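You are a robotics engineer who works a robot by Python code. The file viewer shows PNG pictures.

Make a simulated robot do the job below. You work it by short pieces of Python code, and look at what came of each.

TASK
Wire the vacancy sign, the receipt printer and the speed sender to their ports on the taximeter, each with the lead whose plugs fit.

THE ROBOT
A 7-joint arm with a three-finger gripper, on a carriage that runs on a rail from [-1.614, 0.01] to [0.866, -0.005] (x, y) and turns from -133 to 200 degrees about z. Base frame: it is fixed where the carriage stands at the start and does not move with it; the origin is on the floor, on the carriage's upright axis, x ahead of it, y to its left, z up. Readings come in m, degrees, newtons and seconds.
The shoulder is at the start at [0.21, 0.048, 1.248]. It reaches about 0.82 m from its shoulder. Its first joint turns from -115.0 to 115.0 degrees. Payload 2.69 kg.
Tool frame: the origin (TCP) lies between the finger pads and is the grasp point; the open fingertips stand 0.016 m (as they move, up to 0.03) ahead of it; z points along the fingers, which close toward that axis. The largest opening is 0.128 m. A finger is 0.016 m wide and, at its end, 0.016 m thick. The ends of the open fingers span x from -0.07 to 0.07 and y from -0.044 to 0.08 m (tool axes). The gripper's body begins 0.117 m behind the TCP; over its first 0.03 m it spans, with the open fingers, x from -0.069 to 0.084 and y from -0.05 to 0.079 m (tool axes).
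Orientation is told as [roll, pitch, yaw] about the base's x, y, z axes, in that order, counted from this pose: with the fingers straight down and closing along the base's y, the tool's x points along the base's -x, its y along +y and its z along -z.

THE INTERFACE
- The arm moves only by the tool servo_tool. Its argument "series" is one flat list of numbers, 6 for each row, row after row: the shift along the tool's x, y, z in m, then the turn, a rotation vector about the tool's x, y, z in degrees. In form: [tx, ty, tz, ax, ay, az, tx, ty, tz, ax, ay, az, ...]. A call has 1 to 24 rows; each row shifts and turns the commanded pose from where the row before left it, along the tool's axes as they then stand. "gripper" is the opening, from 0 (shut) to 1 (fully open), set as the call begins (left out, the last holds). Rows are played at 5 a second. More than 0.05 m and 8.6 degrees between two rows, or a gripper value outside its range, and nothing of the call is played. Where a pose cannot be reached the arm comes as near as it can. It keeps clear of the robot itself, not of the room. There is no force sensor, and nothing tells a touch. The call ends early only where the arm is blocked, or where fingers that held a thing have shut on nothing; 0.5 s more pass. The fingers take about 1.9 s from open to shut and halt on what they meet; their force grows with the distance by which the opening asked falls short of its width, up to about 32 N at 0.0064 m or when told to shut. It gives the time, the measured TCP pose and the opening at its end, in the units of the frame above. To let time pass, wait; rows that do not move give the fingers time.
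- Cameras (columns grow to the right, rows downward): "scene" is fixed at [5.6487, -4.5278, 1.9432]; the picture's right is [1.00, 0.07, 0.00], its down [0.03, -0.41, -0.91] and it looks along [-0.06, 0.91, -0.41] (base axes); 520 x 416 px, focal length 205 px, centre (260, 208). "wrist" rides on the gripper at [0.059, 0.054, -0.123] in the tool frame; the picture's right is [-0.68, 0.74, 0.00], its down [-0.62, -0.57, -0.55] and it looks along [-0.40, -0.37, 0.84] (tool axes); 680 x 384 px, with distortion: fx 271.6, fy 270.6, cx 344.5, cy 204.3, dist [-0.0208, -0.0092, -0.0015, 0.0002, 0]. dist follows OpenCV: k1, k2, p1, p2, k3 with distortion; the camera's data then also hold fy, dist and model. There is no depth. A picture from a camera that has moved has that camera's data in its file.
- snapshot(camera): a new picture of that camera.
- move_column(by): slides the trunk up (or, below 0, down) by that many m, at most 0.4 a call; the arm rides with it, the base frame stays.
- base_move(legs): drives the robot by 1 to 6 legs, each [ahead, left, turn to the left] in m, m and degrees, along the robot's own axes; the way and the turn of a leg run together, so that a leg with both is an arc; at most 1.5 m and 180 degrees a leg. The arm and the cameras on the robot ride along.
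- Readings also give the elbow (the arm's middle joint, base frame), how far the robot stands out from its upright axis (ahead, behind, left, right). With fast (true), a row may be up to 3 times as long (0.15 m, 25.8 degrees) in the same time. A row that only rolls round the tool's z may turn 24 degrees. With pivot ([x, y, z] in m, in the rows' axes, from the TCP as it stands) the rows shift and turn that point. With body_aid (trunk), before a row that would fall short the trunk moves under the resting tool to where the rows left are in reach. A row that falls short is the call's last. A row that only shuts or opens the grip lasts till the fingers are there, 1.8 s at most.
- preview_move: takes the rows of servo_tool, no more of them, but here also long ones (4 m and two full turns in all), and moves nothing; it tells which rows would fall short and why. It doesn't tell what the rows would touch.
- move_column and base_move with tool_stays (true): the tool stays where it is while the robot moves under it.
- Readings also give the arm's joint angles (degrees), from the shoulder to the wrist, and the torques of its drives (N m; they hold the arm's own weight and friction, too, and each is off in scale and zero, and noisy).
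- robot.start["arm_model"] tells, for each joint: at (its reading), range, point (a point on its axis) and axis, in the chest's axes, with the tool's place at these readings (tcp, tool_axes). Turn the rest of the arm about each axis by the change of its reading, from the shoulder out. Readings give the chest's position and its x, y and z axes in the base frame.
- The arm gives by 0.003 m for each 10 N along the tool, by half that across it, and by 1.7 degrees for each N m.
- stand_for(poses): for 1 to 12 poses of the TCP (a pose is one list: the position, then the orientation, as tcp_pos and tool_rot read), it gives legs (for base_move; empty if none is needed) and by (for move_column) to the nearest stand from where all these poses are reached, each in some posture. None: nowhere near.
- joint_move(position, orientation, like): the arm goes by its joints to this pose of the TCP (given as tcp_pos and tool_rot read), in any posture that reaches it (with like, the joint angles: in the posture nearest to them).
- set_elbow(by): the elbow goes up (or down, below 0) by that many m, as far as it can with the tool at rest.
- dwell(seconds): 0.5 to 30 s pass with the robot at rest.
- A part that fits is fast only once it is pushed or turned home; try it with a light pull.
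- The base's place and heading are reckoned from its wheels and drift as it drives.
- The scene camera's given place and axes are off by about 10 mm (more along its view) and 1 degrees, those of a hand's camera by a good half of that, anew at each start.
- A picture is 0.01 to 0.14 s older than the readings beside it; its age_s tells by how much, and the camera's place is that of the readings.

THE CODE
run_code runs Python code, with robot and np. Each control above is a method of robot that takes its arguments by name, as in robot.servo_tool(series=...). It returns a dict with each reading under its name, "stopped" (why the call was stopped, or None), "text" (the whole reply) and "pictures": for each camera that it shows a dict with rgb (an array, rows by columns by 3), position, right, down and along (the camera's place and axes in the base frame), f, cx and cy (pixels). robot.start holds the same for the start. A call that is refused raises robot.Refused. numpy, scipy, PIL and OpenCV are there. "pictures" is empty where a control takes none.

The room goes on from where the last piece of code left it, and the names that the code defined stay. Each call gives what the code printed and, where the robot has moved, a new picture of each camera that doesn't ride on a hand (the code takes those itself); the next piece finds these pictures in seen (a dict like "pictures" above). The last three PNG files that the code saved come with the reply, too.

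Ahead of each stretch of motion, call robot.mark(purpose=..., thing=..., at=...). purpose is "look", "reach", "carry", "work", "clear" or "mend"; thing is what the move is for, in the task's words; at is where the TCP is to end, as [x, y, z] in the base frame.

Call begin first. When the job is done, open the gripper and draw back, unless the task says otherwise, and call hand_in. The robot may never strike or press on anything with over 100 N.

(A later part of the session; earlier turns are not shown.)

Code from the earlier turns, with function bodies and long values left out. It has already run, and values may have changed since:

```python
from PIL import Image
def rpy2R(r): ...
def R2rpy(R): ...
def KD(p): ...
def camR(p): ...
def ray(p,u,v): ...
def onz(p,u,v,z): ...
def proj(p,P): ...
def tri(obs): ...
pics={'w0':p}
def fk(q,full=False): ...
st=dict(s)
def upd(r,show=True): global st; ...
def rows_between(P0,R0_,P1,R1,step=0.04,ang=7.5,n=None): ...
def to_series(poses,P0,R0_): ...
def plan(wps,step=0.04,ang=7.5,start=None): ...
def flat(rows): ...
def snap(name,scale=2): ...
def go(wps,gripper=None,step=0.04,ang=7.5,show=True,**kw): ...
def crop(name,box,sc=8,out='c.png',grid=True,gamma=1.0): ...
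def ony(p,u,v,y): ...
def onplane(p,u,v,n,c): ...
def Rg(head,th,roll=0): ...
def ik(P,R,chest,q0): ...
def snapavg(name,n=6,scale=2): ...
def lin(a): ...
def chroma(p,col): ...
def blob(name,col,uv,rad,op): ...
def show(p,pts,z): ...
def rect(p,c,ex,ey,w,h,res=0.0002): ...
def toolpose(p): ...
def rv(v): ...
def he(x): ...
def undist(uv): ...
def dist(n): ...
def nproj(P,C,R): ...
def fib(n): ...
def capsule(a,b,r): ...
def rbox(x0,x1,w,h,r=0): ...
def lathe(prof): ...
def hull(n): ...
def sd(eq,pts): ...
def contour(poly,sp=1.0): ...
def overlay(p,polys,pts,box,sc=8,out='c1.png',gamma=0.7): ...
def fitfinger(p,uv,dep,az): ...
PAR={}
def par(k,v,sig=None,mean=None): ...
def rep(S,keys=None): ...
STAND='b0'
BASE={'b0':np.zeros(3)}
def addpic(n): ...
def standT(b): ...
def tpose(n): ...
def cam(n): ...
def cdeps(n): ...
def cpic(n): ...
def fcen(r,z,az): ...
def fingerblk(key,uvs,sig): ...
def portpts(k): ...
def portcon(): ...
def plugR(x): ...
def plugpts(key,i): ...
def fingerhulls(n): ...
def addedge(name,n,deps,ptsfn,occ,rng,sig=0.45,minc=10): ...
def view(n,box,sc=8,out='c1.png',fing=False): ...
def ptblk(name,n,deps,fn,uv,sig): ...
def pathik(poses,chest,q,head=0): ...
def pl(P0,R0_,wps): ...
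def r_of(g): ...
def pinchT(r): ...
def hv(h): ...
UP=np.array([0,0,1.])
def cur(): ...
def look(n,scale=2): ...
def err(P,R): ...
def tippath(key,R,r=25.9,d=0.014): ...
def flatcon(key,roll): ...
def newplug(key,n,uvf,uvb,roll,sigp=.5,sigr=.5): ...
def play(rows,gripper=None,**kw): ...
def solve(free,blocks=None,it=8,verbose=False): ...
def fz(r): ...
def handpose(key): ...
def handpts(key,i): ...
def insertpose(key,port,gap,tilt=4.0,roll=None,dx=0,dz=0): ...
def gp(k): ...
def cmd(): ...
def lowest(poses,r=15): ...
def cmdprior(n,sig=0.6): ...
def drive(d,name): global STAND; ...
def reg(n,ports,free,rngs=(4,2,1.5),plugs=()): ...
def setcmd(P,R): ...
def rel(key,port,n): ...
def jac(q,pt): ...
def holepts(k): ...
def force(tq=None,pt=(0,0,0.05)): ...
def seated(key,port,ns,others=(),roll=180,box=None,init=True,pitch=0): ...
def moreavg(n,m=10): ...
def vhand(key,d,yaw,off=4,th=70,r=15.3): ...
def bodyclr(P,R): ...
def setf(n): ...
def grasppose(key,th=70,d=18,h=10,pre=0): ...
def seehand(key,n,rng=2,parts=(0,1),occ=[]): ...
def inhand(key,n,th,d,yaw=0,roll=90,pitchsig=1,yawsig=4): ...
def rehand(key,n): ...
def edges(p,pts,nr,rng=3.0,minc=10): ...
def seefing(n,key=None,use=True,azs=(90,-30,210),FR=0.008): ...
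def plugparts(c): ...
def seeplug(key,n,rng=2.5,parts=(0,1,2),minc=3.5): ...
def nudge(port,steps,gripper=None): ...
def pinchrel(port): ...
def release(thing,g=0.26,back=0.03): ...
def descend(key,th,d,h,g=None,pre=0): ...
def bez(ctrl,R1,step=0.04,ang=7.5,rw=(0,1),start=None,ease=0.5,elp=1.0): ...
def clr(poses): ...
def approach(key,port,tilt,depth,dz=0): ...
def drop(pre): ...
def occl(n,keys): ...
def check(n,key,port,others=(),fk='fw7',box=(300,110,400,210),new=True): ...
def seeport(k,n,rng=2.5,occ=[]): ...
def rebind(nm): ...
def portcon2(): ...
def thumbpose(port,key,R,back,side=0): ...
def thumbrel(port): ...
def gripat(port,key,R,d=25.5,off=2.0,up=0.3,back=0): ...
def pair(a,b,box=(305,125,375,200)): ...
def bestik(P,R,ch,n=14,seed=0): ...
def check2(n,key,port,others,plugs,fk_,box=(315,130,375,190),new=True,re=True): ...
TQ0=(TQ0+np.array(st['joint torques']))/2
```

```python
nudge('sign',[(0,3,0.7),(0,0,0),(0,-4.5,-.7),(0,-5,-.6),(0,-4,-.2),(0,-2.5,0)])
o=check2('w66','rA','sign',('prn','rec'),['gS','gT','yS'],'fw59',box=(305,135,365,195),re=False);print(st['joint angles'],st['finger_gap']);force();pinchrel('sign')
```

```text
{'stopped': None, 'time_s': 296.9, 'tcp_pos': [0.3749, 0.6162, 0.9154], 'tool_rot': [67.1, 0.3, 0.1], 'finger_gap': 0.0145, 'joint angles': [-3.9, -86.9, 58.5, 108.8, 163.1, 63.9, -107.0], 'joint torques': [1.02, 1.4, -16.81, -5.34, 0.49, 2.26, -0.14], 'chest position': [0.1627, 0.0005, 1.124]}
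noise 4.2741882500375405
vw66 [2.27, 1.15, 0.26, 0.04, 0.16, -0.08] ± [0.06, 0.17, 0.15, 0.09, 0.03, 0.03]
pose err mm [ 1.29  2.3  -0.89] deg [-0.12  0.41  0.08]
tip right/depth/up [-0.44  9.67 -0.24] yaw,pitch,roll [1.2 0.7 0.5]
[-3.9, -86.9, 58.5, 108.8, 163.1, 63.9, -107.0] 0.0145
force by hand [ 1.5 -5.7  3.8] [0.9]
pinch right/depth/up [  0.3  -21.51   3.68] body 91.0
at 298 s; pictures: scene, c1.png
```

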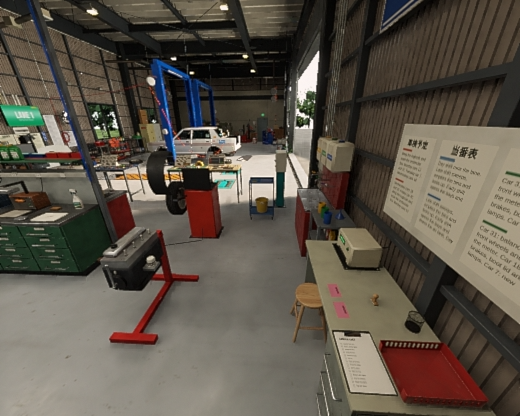

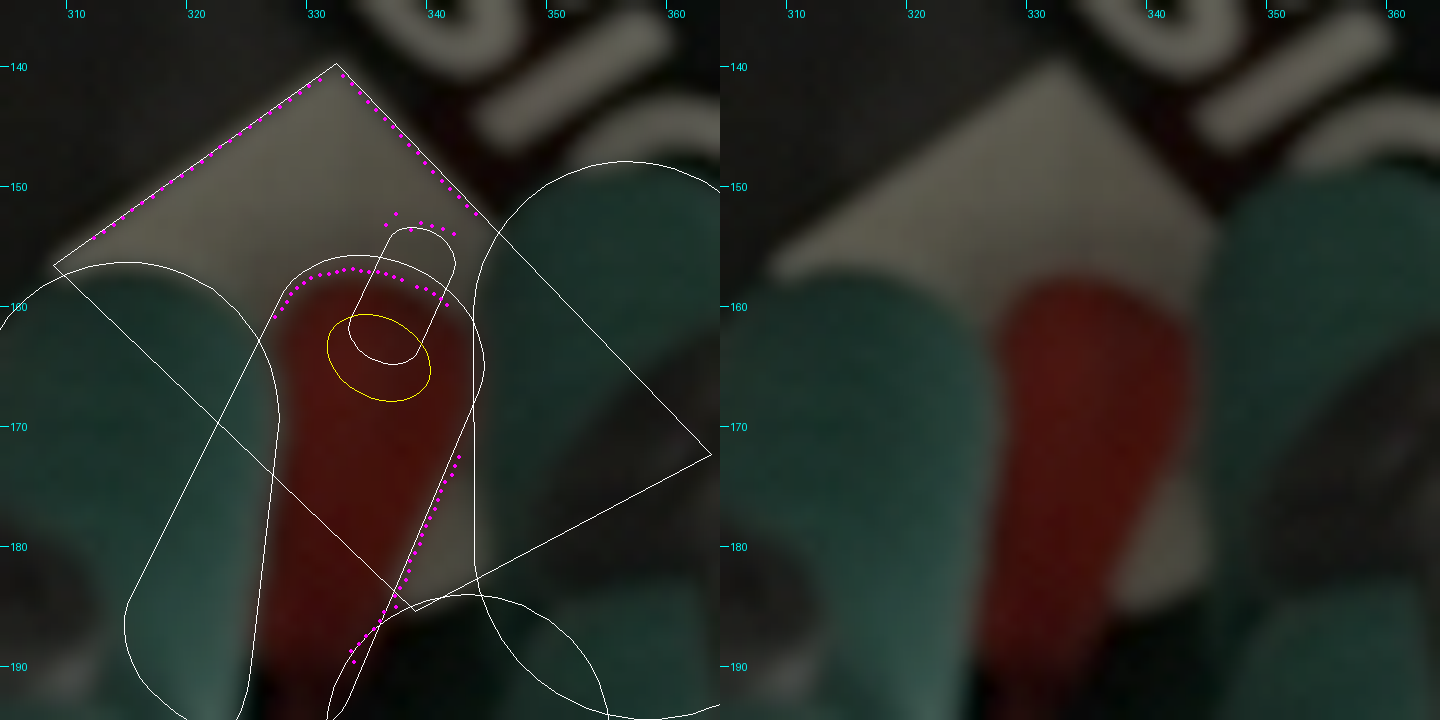

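```python
release('red lead, first plug',g=0.24,back=0.035);look('w67',2);setf('w67');cmdprior('w67')
seated('rT','sign',['w67'],('prn','rec'),roll=0)
```

```text
{'stopped': None, 'time_s': 300.1, 'tcp_pos': [0.3768, 0.582, 0.9325], 'tool_rot': [67.2, 0.3, 0.1], 'finger_gap': 0.0311, 'joint angles': [0.7, -91.3, 54.0, 116.1, 161.8, 67.4, -108.1], 'joint torques': [-1.04, 1.01, -14.43, -5.16, 0.07, 1.63, -0.07], 'chest position': [0.1626, -0.0008, 1.1245]}
noise 2.3957610007790957
rT shoulder gap -1.28 ± 0.38 right -0.00 up -0.00 yaw,pitch,roll [ 1.1 -0.7 -0. ]
at 300 s; pictures: scene, w67.png, c1.png
```

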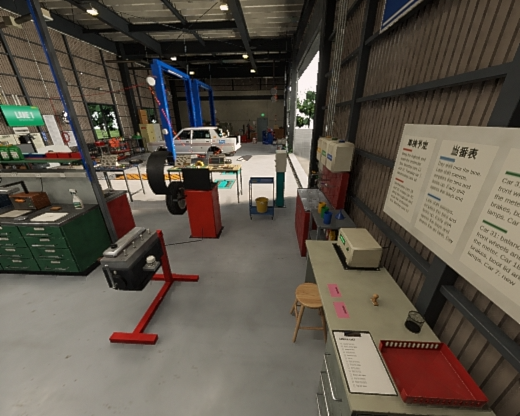

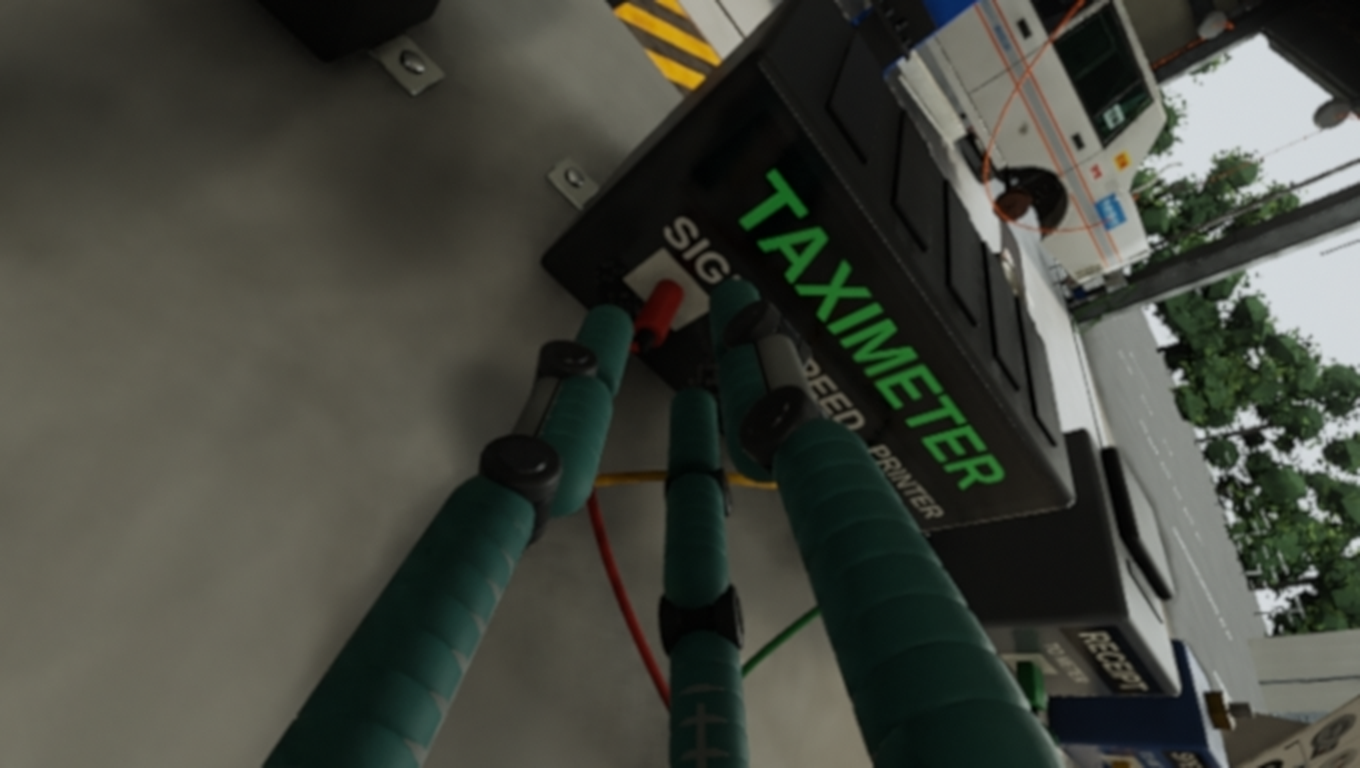

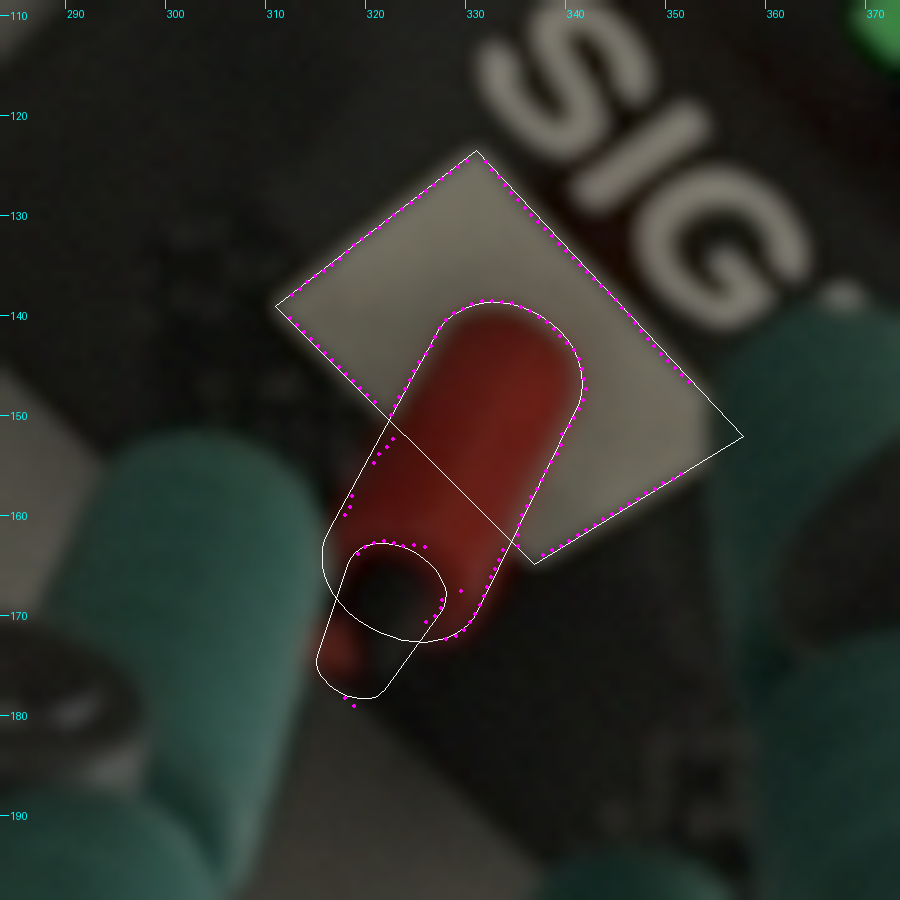

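```python
P,R,r=grasppose('r4',th=67,d=21,h=9);f,l=hv(PAR['r4'][3]);Ppre=P-0.06*f+0.065*UP;P0,_=cmd()
rows,poses=bez([P0+[0,-0.08,0.05],Ppre+[0.01,0.05,0.03],Ppre],R,step=0.035,ang=8.3,ease=0.3)
print(len(rows),clr(poses),[a for a,b in lowest(poses,24)]);pv=robot.preview_move(series=flat(rows+to_series([(P,R)],Ppre,R)));print(pv['text'])
if 'every row is in reach' in pv['text']:
    robot.mark(purpose='reach',thing='red lead, second plug',at=[float(a) for a in P])
    play(rows,gripper=0.21);look('w68',2);setf('w68');cmdprior('w68')
```

```text
17 [87, 93, 99, 104, 109, 112, 114, 116, 116, 114, 112, 110, 106, 103, 99, 95, 91] [59, 65, 71, 76, 80, 84, 86, 87, 87, 86, 84, 81, 77, 74, 70, 65, 62]
every row is in reach
{'stopped': None, 'time_s': 304.0, 'tcp_pos': [0.3751, 0.3716, 0.9422], 'tool_rot': [67.3, -0.2, 116.3], 'finger_gap': 0.0268, 'joint angles': [-24.4, -36.2, 73.5, 56.3, -22.0, 141.9, -118.3], 'joint torques': [-0.32, 0.05, -16.05, -4.39, 0.98, 1.49, -0.12], 'chest position': [0.1626, -0.0009, 1.1245]}
noise 1.6884430968548114
at 304 s; pictures: scene, w68.png
```

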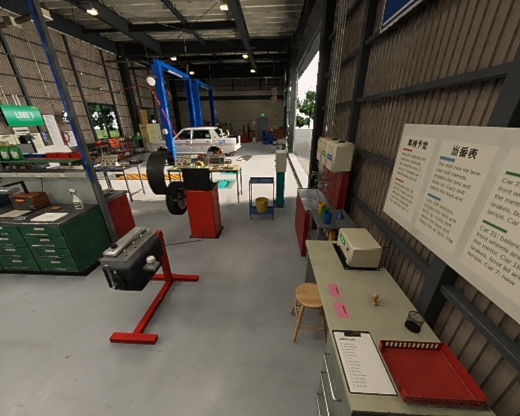

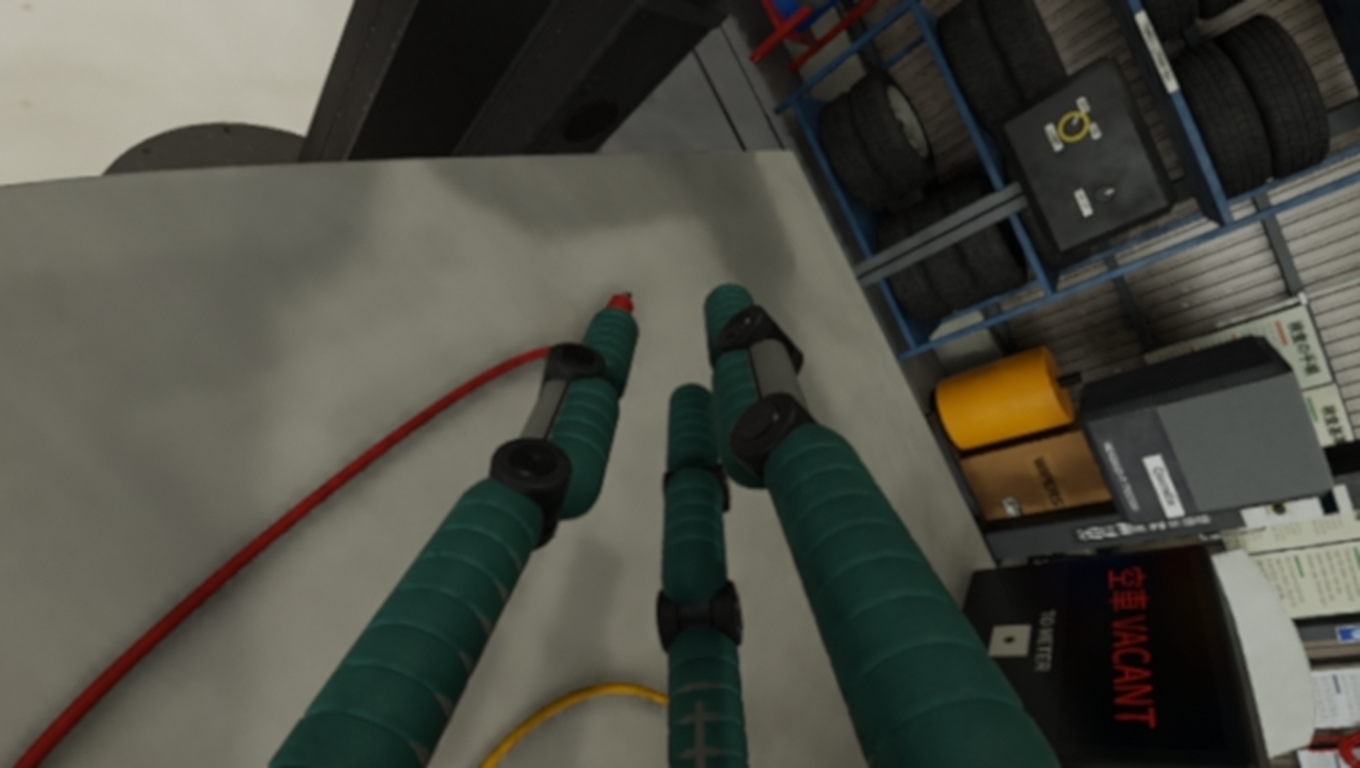

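```python
S=reg('w68',['vac'],['vw68'],(4,2,1.5));rep(S);err(*cmd());seeplug('r4','w68',3)
view('w68',(270,130,340,190),12,'c1.png',True)
```

```text
vw68 [0.96, 0.98, -0.05, 0.02, -0.07, -0.19] ± [0.38, 0.37, 0.35, 0.07, 0.08, 0.05]
pose err mm [0.4  0.32 0.21] deg [ 0.05  0.17 -0.43]
at 304 s; pictures: c1.png
```

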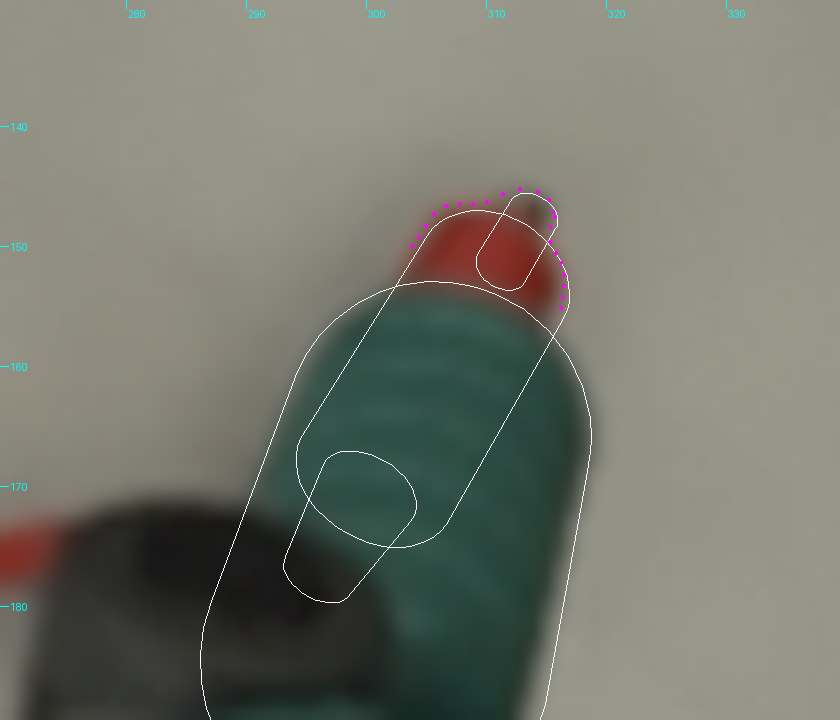

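```python
S=reg('w68',['vac'],['vw68'],(2,1.5),plugs=('r4',));rep(S);err(*cmd())
P,R,r=grasppose('r4',th=67,d=22,h=9);f,l=hv(PAR['r4'][3]);bias=(cur()[0]-cmd()[0])*0.8
rows,poses=bez([P-bias-0.012*f+0.035*UP,P-bias-0.002*f+0.014*UP],R,step=0.025)
play(rows,gripper=0.175);look('w69',0);setf('w69');cmdprior('w69')
S=reg('w69',['vac'],['vw69'],(4,2,1.5));rep(S)
par('r5',PAR['r4'].copy(),[5,5,5,5,.5,.5]);flatcon('r5',0)
for rng in (3,1.5): seeplug('r5','w69',rng);S=solve(['r5'])
rep(S);print(PAR['r4']);err(*cmd());view('w69',(280,130,380,220),9,'c1.png',True)
```

```text
vw68 [0.63, 1.61, -0.28, 0.04, -0.09, -0.15] ± [0.26, 0.21, 0.29, 0.05, 0.07, 0.04]
pose err mm [ 0.07  0.95 -0.02] deg [ 0.07  0.15 -0.39]
{'stopped': None, 'time_s': 305.3, 'tcp_pos': [0.3255, 0.3467, 0.8905], 'tool_rot': [66.9, 0.0, 116.5], 'finger_gap': 0.0228, 'joint angles': [-15.6, -51.3, 75.5, 66.5, -4.2, 120.1, -107.3], 'joint torques': [-0.24, 0.65, -15.94, -3.78, 0.94, 1.61, -0.09], 'chest position': [0.1625, -0.0009, 1.1245]}
noise 0.9054320345564413
vw69 [0.39, 0.35, 0.22, 0.01, 0.05, -0.1] ± [0.37, 0.38, 0.34, 0.06, 0.08, 0.05]
r5 [284.98, 324.75, 856.72, 206.5, -0.09, 0.03] ± [0.38, 0.11, 0.3, 0.46, 0.47, 0.5]
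[ 2.85083337e+02  3.25446399e+02  8.57019953e+02  2.06584750e+02
 -1.45596511e-01  3.25810754e-02]
pose err mm [ 0.3   0.13 -0.02] deg [ 0.03 -0.07 -0.16]
at 305 s; pictures: scene, c1.png
```

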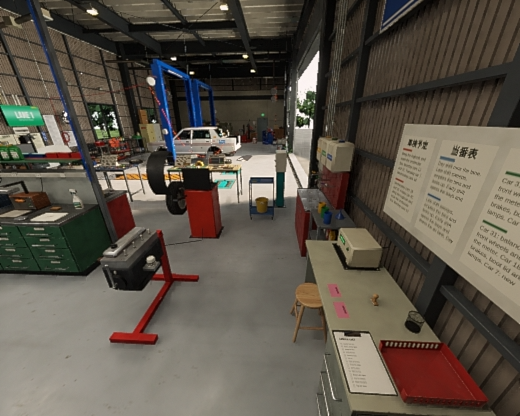

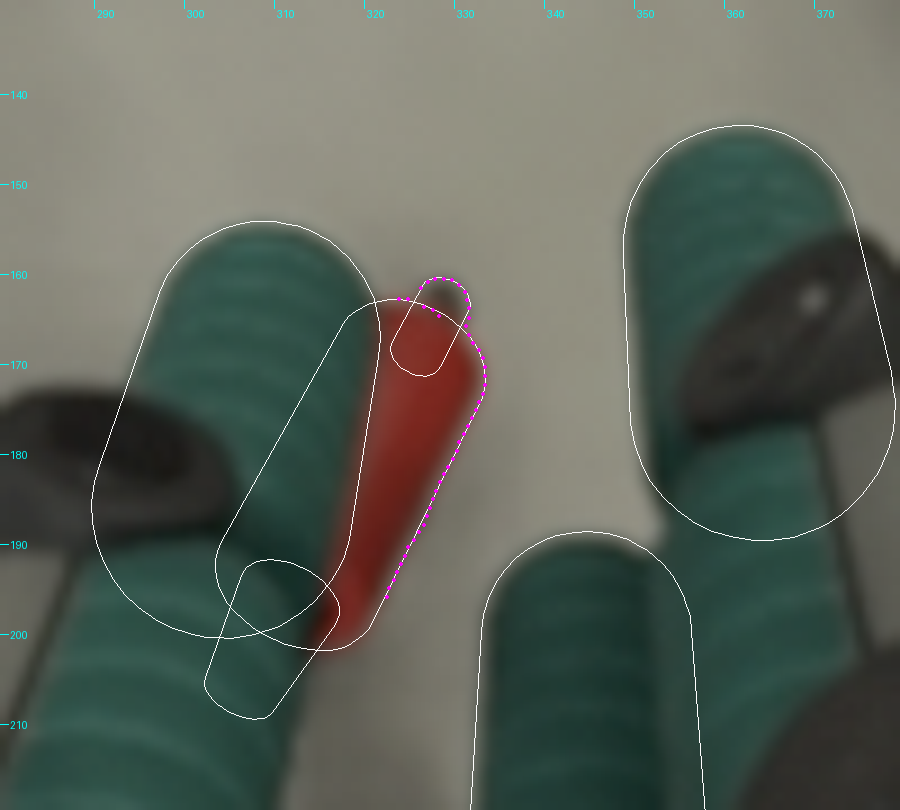

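```python
P,R,r=grasppose('r5',th=67,d=22,h=8.9);bias=(cur()[0]-cmd()[0])*0.8
play(to_series([(P-bias+0.006*UP,R),(P-bias+0.0015*UP,R),(P-bias,R)],*cmd()))
play([[0]*6],gripper=0.0);look('w70',0);setf('w70');cmdprior('w70')
S=reg('w70',['vac'],['vw70'],(4,2,1.5));rep(S);print(st['finger_gap']);err(P,R)
inhand('rB','w70',67,22,0,0)
a=view('w70',(295,130,385,220),7,None,True);b=crop('w70',(295,130,385,220),7,None,gamma=.7);im=Image.new('RGB',(a.width*2,a.height));im.paste(a,(0,0));im.paste(b,(a.width,0));im.save('c1.png')
Image.fromarray(pics['w70']['rgb'].clip(0,255).astype(np.uint8)).resize((1360,768),Image.BICUBIC).save('c2.png')
```

```text
{'stopped': None, 'time_s': 306.0, 'tcp_pos': [0.3234, 0.3455, 0.8781], 'tool_rot': [66.9, 0.0, 116.5], 'finger_gap': 0.0228, 'joint angles': [-16.0, -51.0, 77.4, 65.7, -3.4, 118.7, -107.1], 'joint torques': [-1.11, 0.16, -15.51, -3.72, 1.04, 1.42, -0.06], 'chest position': [0.1627, -0.0009, 1.1245]}
{'stopped': None, 'time_s': 311.2, 'tcp_pos': [0.3232, 0.3446, 0.8769], 'tool_rot': [66.9, 0.0, 116.5], 'finger_gap': 0.0153, 'joint angles': [-16.1, -50.9, 77.6, 65.6, -3.3, 118.6, -107.1], 'joint torques': [-1.08, 0.58, -15.44, -4.22, 0.92, 1.7, -0.05], 'chest position': [0.1626, -0.0009, 1.1245]}
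noise 2.94892999978865
vw70 [0.16, 0.3, -0.34, -0.07, -0.02, -0.19] ± [0.36, 0.38, 0.34, 0.06, 0.08, 0.05]
0.0153
pose err mm [0.42 0.5  0.05] deg [ 0.   -0.12 -0.17]
prior [22.   0.  -2.6  0.   0.   0. ]
rB [23.88, 0.02, -2.68, -0.22, -0.58, -0.04] ± [0.42, 0.17, 0.33, 0.36, 0.63, 1.49]
at 312 s; pictures: scene, c1.png, c2.png
```

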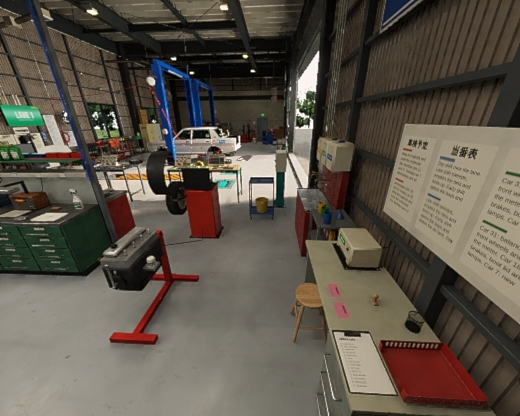

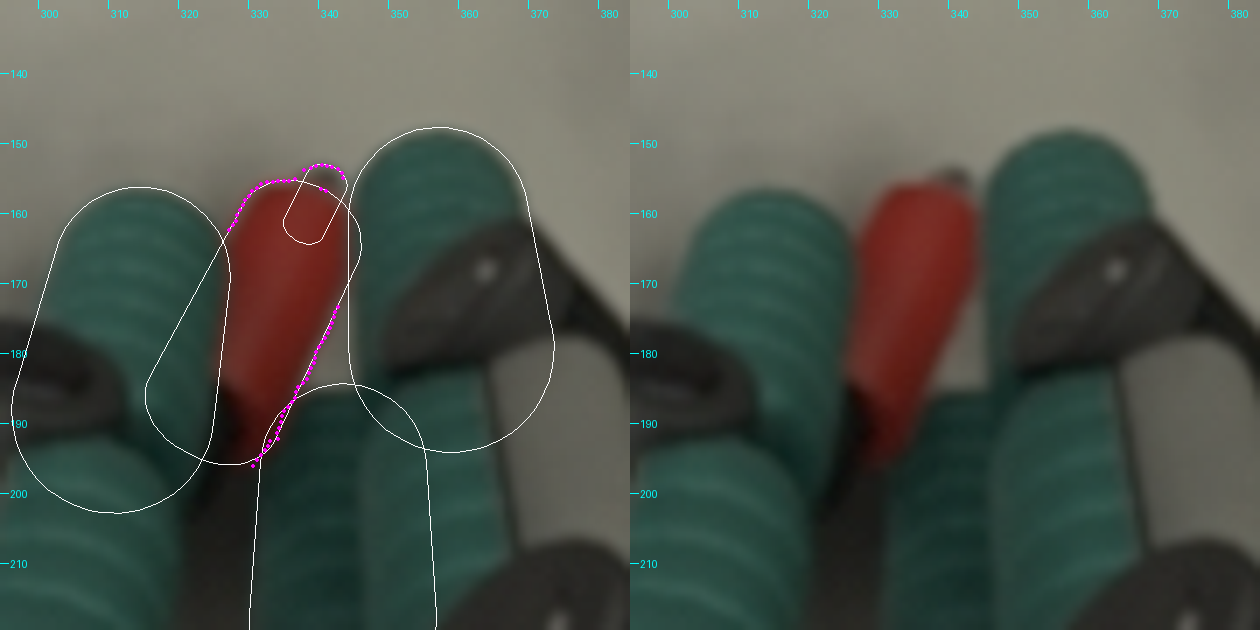

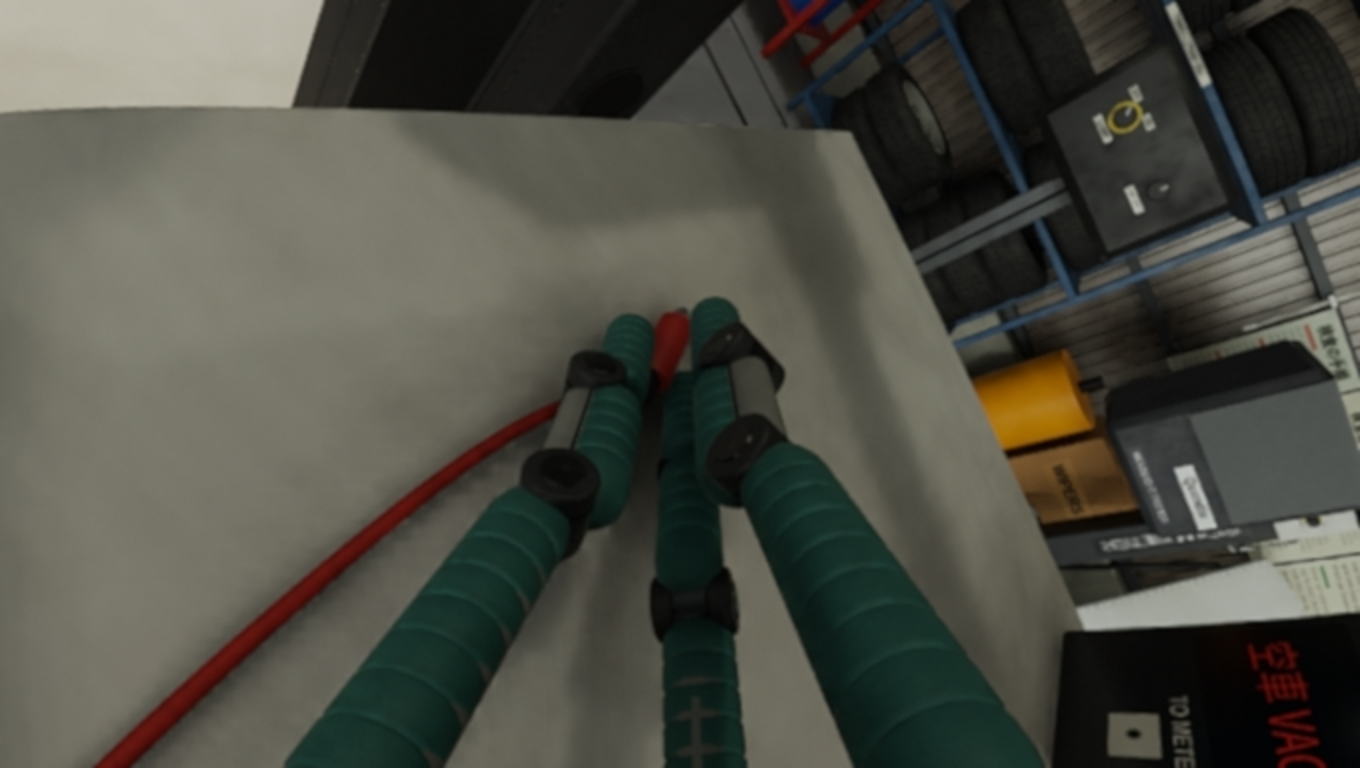

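```python
Pe,Re=insertpose('rB','vac',-7.6,tilt=0);P0,_=cmd();Pm=np.array([0.235,0.475,0.935]);Rm=Rg(135,67)
rows,poses=bez([P0+[-0.005,0.01,0.05],Pm+[0.03,-0.045,0.005],Pm],Rm,step=0.02,ang=7.5,rw=(0.04,1))
print(len(rows),clr(poses));pv=robot.preview_move(series=flat(rows[:24]));print(pv['text'])
for bx in (-0.04,-0.08):
    for P_,R_ in ((Pm,Rm),(np.array([.17,.53,.93]),Rg(110,67)),(Pe-[0,.03,0],Re),(Pe+[0,.012,0],Re)): print(bx,bestik(P_,R_,np.array([bx,0,1.1245]),4))
```

```text
13 [32, 41, 50, 58, 66, 73, 78, 82, 84, 85, 85, 85, 84]
every row is in reach
-0.04 (np.float64(36.52815847968908), array([ -55.,   27.,   55.,  110.,   43.,   85., -100.]))
-0.04 (np.float64(15.469466602642086), array([ -89.,   60.,   52.,  132.,   78.,   80., -116.]))
-0.04 (np.float64(6.939391056747326), array([ -33.,  -62.,   54.,  137.,  157.,   93., -117.]))
-0.04 (np.float64(10.057952919651484), array([ -92.,   30.,   54.,  137.,  126.,   91., -123.]))
-0.08 (np.float64(47.07411390174141), array([-54.,  28.,  58., 100.,  37.,  90., -95.]))
-0.08 (np.float64(20.193575351982332), array([ -81.,   54.,   52.,  127.,   75.,   79., -112.]))
-0.08 (np.float64(9.474154119297026), array([ -96.,   50.,   55.,  138.,  112.,   90., -125.]))
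-0.08 (np.float64(14.997533771472604), array([ -91.,   37.,   54.,  132.,  121.,   85., -119.]))
at 314 s; pictures: scene
```

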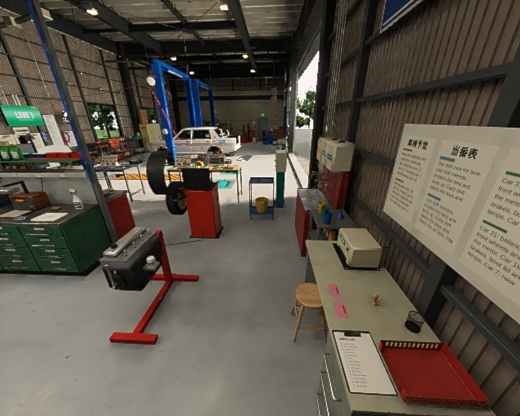

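```python
robot.mark(purpose='carry',thing='red lead, second plug, to the vacancy sign port',at=[float(a) for a in Pe])
play(rows);look('w71',2);pics['w71']['fk']='fw70';cmdprior('w71');print(st['finger_gap']);rehand('rB','w71')
S=reg('w71',['vac'],['vw71'],(4,2,1.5));rep(S);err(*cmd())
```

```text
{'stopped': None, 'time_s': 317.8, 'tcp_pos': [0.2361, 0.4755, 0.9364], 'tool_rot': [67.0, 0.1, 45.0], 'finger_gap': 0.0153, 'joint angles': [15.7, -98.4, 53.0, 113.0, 102.3, 69.4, -95.9], 'joint torques': [-1.33, 0.34, -15.41, -4.57, 0.42, 1.8, -0.07], 'chest position': [0.1623, -0.0009, 1.1181]}
noise 2.3271348560852965
0.0153
rB [23.79, 0.28, -2.35, 0.76, -1.21, -0.1] ± [0.27, 0.14, 0.26, 0.34, 0.63, 1.49]
vw71 [0.76, 1.42, -0.65, 0.09, -0.03, -0.17] ± [0.28, 0.37, 0.29, 0.08, 0.08, 0.07]
pose err mm [ 1.07 -0.51  0.95] deg [-0.1   0.03 -0.13]
at 319 s; pictures: scene, w71.png
```

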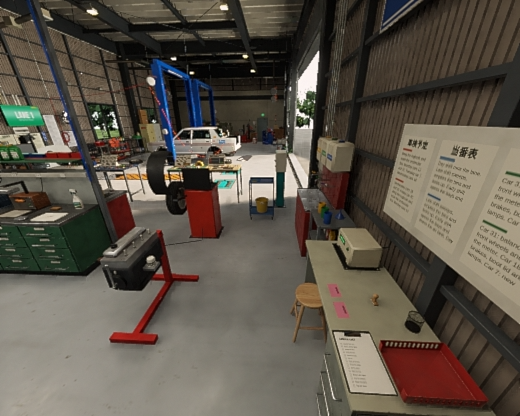

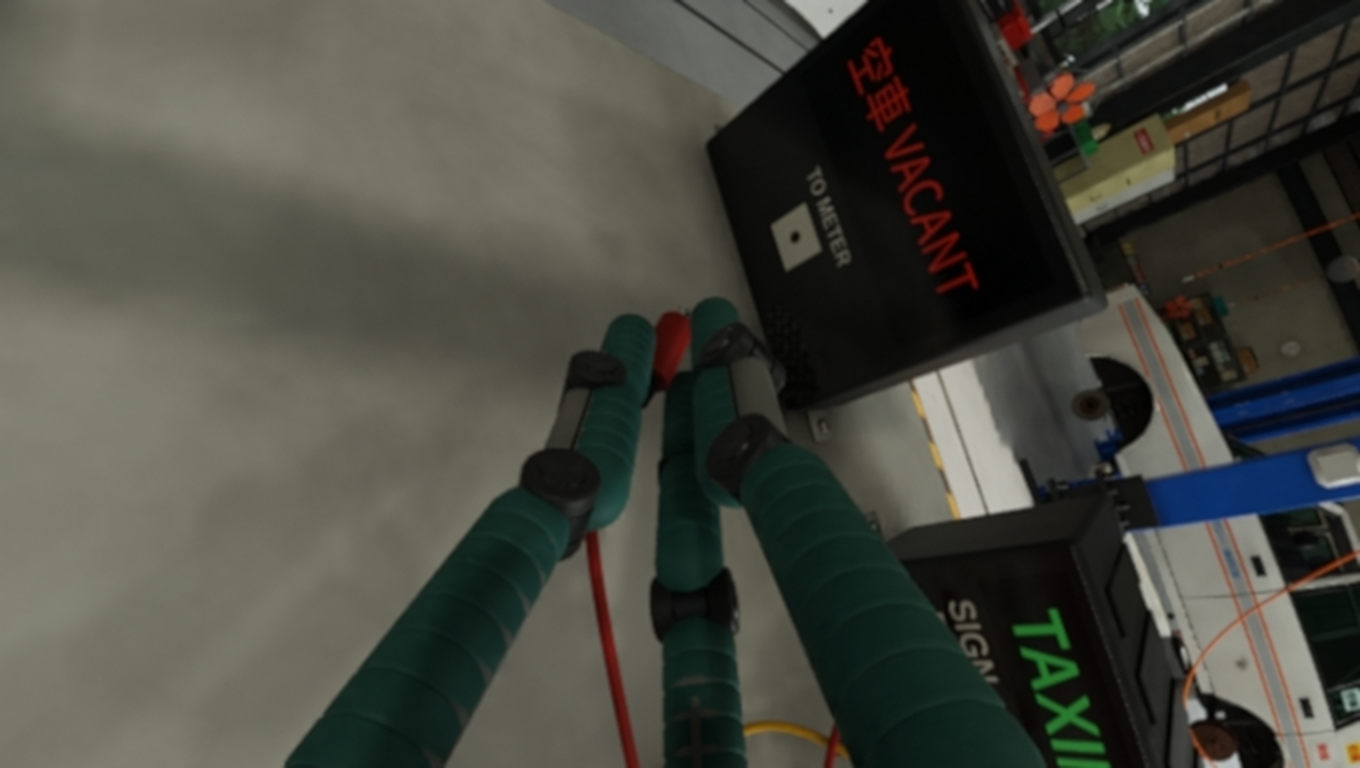

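```python
c=cpic('w71');print([np.round(onz(c,u,v,.853)*1000) for u,v in ((296,268),(315,383),(390,363),(416,375))])
upd(robot.base_move(legs=[[-0.26,0,0]],tool_stays=True));print(st['text'])
b1=np.array(st['chest position']);Rb,tb=standT(STAND);BASE['b4']=np.r_[b1[:2],0]
par('b4',np.r_[(Rb@BASE['b4']+tb-BASE['b4'])*1000,PAR[STAND][3]],[3,2,.2,.15]);STAND='b4'
look('w72',0);pics['w72']['fk']='fw70';S=reg('w72',['vac'],['b4','vw72'],(5,3,1.5));rep(S);err(*cmd());setcmd(*cur());rehand('rB','w72')
Pe,Re=insertpose('rB','vac',20,tilt=0);f,l=hv(90+PAR['pvac'][3]);P0,_=cmd()
rows,poses=bez([P0+[-0.04,0.035,0],Pe-0.04*f+[0,0,0.005],Pe],Re,step=0.016,ang=6,rw=(0,0.9))
print(len(rows));print(robot.preview_move(series=flat(rows+to_series([(Pe+f*.02,Re),(Pe+f*.042,Re)],Pe,Re)))['text']);print(np.round([p for p,_ in poses],3))
```

```text
[array([270., 493., 853.]), array([355., 485., 853.]), array([382., 570., 853.]), array([411., 603., 853.])]
{'stopped': None, 'time_s': 326.6, 'tcp_pos': [0.2341, 0.4757, 0.9358], 'tool_rot': [67.0, 0.2, 45.0], 'finger_gap': 0.0153, 'joint angles': [8.9, -55.8, 63.8, 80.2, 52.9, 83.9, -75.4], 'joint torques': [-0.92, 0.5, -16.73, -5.7, 1.22, 1.77, -0.11], 'chest position': [-0.0981, 0.0009, 1.1184]}
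time_s: 326.6
tcp_pos: [0.2341, 0.4757, 0.9358]
tool_rot: [67.0, 0.2, 45.0]
finger_gap: 0.0153
joint angles: [8.9, -55.8, 63.8, 80.2, 52.9, 83.9, -75.4]
joint torques: [-0.92, 0.5, -16.73, -5.7, 1.22, 1.77, -0.11]
elbow: [0.3016, 0.1725, 1.2156]
trunk travel left (down, up): [-0.735, 0.255]
robot x, y, heading: [-0.1, 0.0018, -0.0]
stands out: [1.175, 1.725, 0.511, 0.218]
chest position: [-0.0981, 0.0009, 1.1184]
chest axes: [[1.0, -0.0065, -0.0002], [0.0065, 1.0, 0.0], [0.0002, 0.0, 1.0]]
noise 1.568591473041226
b4 [2.12, -1.03, -0.07, 0.1] ± [1.5, 1.01, 0.19, 0.13]
vw72 [0.07, 0.13, -0.08, 0.01, 0.0, -0.01] ± [0.59, 0.58, 0.43, 0.09, 0.09, 0.1]
pose err mm [-0.84 -1.79  0.95] deg [-0.16  0.11  0.01]
rB [23.78, 0.36, -2.36, 1.04, -0.91, -0.05] ± [0.28, 0.13, 0.26, 0.33, 0.6, 1.49]
14
every row is in reach
[[0.231 0.479 0.936]
 [0.224 0.485 0.935]
 [0.214 0.492 0.935]
 [0.204 0.5   0.934]
 [0.192 0.509 0.932]
 [0.18  0.519 0.93 ]
 [0.168 0.529 0.927]
 [0.157 0.539 0.925]
 [0.148 0.549 0.923]
 [0.14  0.559 0.92 ]
 [0.135 0.568 0.918]
 [0.132 0.576 0.917]
 [0.13  0.582 0.916]
 [0.13  0.587 0.915]]
at 328 s; pictures: scene
```

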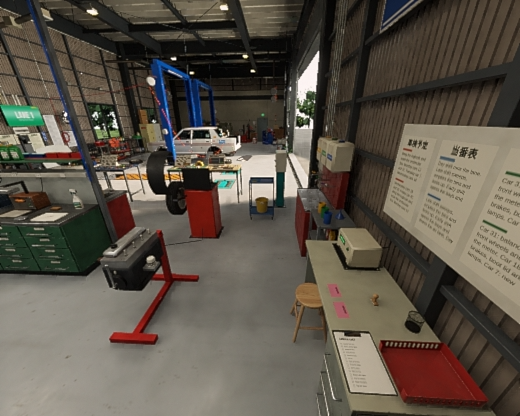

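```python
play(rows[:8]);look('w73',2);pics['w73']['fk']='fw70';cmdprior('w73');print(st['finger_gap']);rehand('rB','w73')
S=reg('w73',['vac'],['vw73','vw72','b4'],(4,2,1.5));rep(S);err(*cmd())
```

```text
{'stopped': None, 'time_s': 332.0, 'tcp_pos': [0.1553, 0.5388, 0.9248], 'tool_rot': [66.2, 0.2, 14.4], 'finger_gap': 0.0153, 'joint angles': [17.4, -89.9, 55.5, 108.4, 125.5, 61.9, -95.7], 'joint torques': [-1.22, 0.93, -15.84, -5.94, 0.31, 1.71, -0.06], 'chest position': [-0.0984, 0.0008, 1.1184]}
noise 4.5729520698617865
0.0153
rB [23.73, 0.45, -2.46, 1.04, -0.58, -0.06] ± [0.28, 0.13, 0.26, 0.36, 0.63, 1.49]
vw73 [0.24, 0.71, 0.51, 0.11, -0.01, 0.04] ± [0.37, 0.39, 0.28, 0.08, 0.08, 0.09]
vw72 [-0.01, 0.24, -0.02, 0.02, 0.01, -0.02] ± [0.44, 0.52, 0.39, 0.09, 0.09, 0.09]
b4 [2.09, -1.48, 0.04, 0.08] ± [1.41, 0.68, 0.18, 0.12]
pose err mm [-0.15 -0.86  0.41] deg [-0.23  0.1  -0.13]
at 333 s; pictures: scene, w73.png
```

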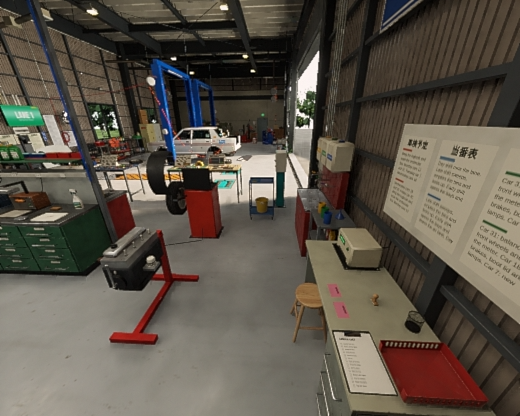

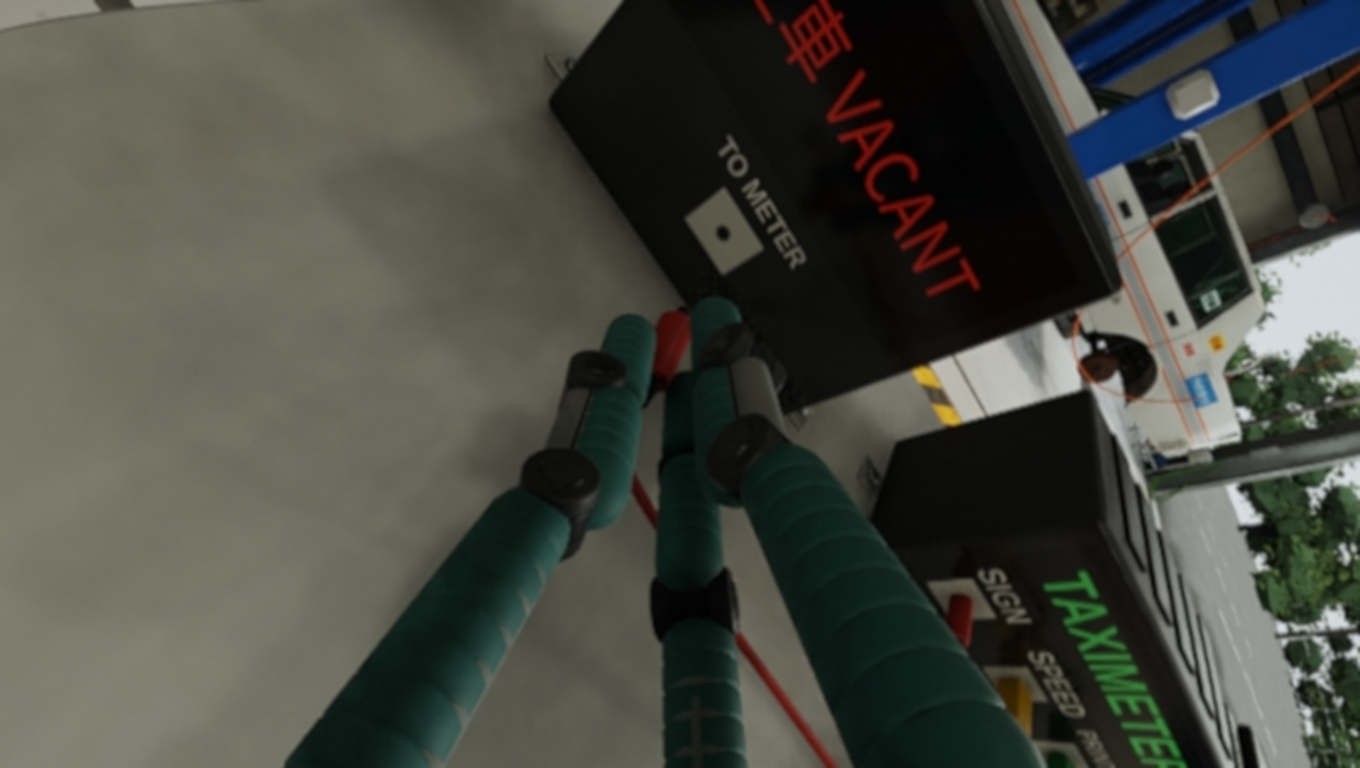

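```python
c=cpic('w73');print([np.round(onz(c,u,v,.853)*1000) for u,v in ((318,240),(370,318),(415,383))])
Pe,Re=insertpose('rB','vac',18,tilt=0);P0,_=cmd()
rows,poses=bez([P0+[-0.014,0.014,-0.003],Pe-0.018*f,Pe],Re,step=0.014,ang=5,rw=(0,0.9))
play(rows);look('w74',2);cmdprior('w74')
o=check2('w74','rB','vac',('sign','speed','prn'),['rT','gT','yS'],'fw70',new=False)
```

```text
[array([191., 562., 853.]), array([277., 553., 853.]), array([361., 545., 853.])]
{'stopped': None, 'time_s': 336.7, 'tcp_pos': [0.129, 0.5912, 0.9165], 'tool_rot': [66.4, 0.2, -1.3], 'finger_gap': 0.0153, 'joint angles': [4.7, -94.0, 56.4, 110.0, 163.6, 61.7, -106.5], 'joint torques': [-0.96, -0.68, -15.98, -5.43, -0.03, 1.68, -0.06], 'chest position': [-0.0982, 0.0007, 1.1182]}
noise 3.2929129098618635
rB [23.99, 0.16, -2.3, 0.47, -0.83, -0.24] ± [0.29, 0.15, 0.27, 0.39, 0.66, 1.49]
vw74 [-0.07, 0.33, 0.14, 0.03, 0.05, -0.02] ± [0.06, 0.21, 0.17, 0.08, 0.03, 0.03]
pose err mm [-0.02 -0.04  1.8 ] deg [-0.08  0.21  0.12]
tip right/depth/up [  0.18 -17.81   1.9 ] yaw,pitch,roll [-0.5 -0.2  0. ]
at 338 s; pictures: scene, w74.png, c1.png
```

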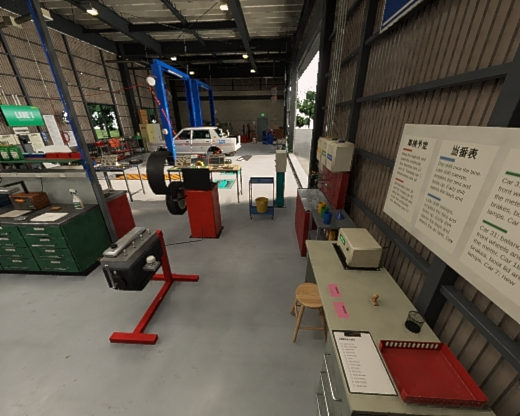

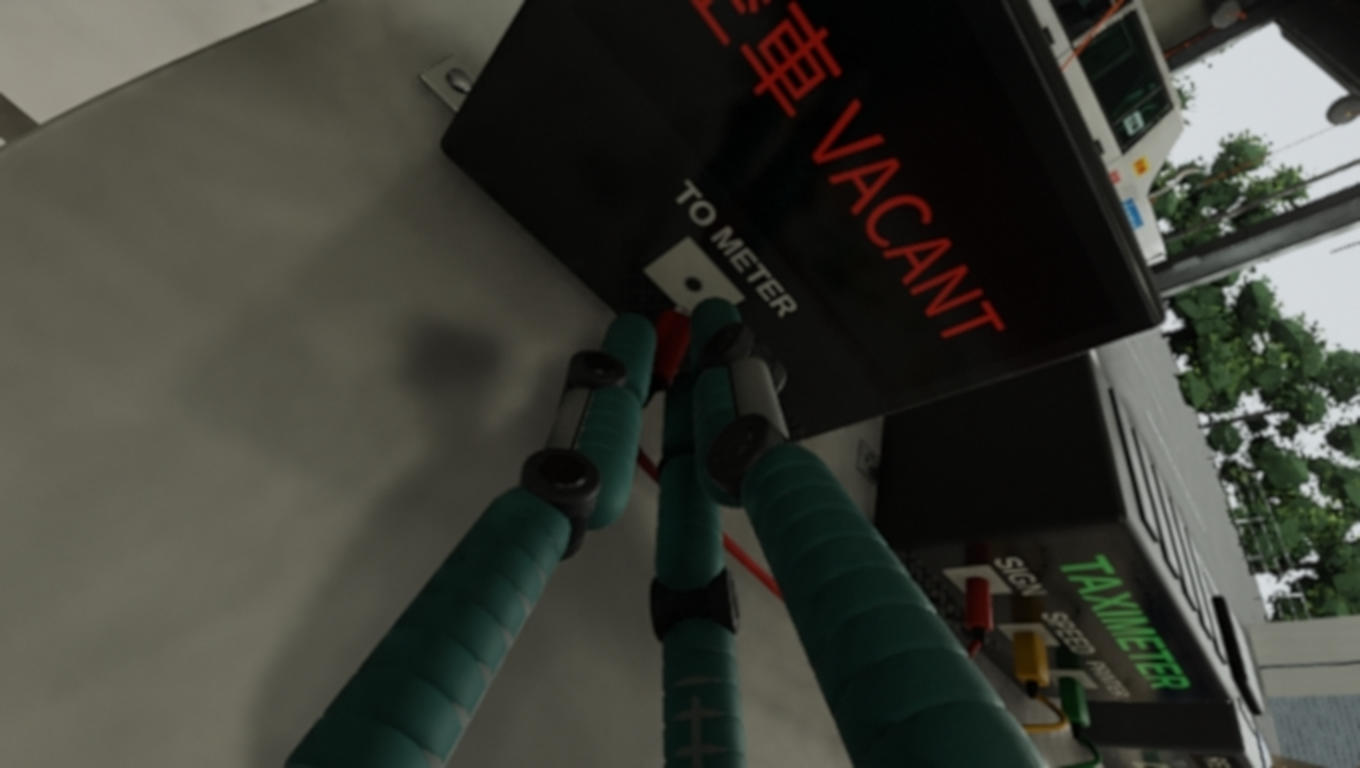

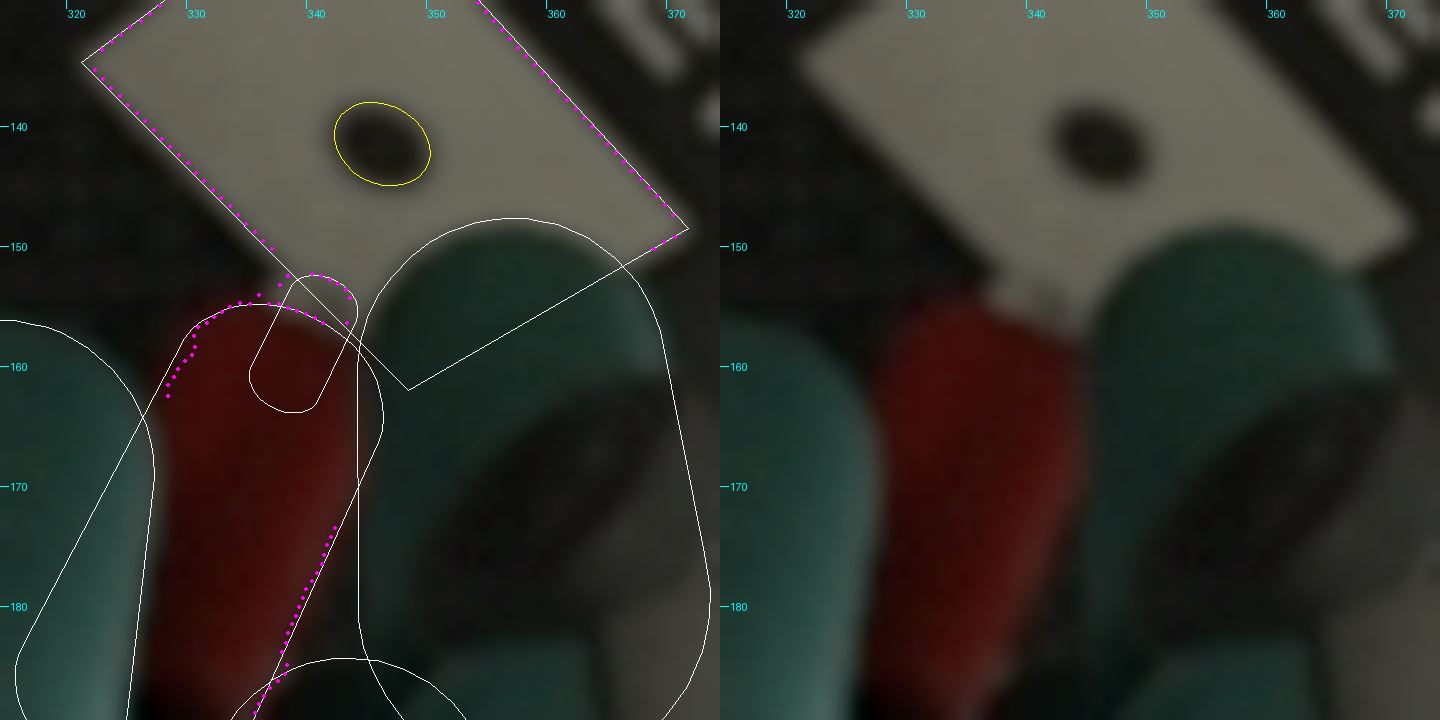

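```python
PAR['rB']=np.array([23.73,0.45,-2.5,1.04,-0.5,0]);o=rel('rB','vac','w74')
nudge('vac',[(0,6.5,-.6),(0,5.5,-.6),(0,3,0)])
o=check2('w75','rB','vac',('sign','speed','prn'),['rT','gT','yS'],'fw70');print(st['joint angles'],st['finger_gap']);TQ0=np.array(st['joint torques'])
```

```text
tip right/depth/up [ -0.2  -18.07   1.66] yaw,pitch,roll [0.1 0.2 0.3]
{'stopped': None, 'time_s': 340.6, 'tcp_pos': [0.1281, 0.6064, 0.9146], 'tool_rot': [66.3, 0.2, -1.3], 'finger_gap': 0.0153, 'joint angles': [2.3, -91.7, 57.6, 107.1, 164.4, 59.6, -105.9], 'joint torques': [-1.59, 0.12, -16.27, -5.76, 0.04, 1.69, -0.07], 'chest position': [-0.0982, 0.0011, 1.1182]}
noise 2.3034980887130563
rB [24.06, 0.49, -2.68, 1.01, 0.1, -0.18] ± [0.29, 0.15, 0.26, 0.39, 0.63, 1.49]
vw75 [0.34, 0.67, 0.35, 0.04, 0.09, 0.07] ± [0.06, 0.2, 0.17, 0.08, 0.03, 0.03]
pose err mm [-0.39  0.47  0.19] deg [-0.17  0.23  0.1 ]
tip right/depth/up [-0.59 -2.27 -1.47] yaw,pitch,roll [0.1 0.8 0.1]
[2.3, -91.7, 57.6, 107.1, 164.4, 59.6, -105.9] 0.0153
at 342 s; pictures: scene, c1.png
```

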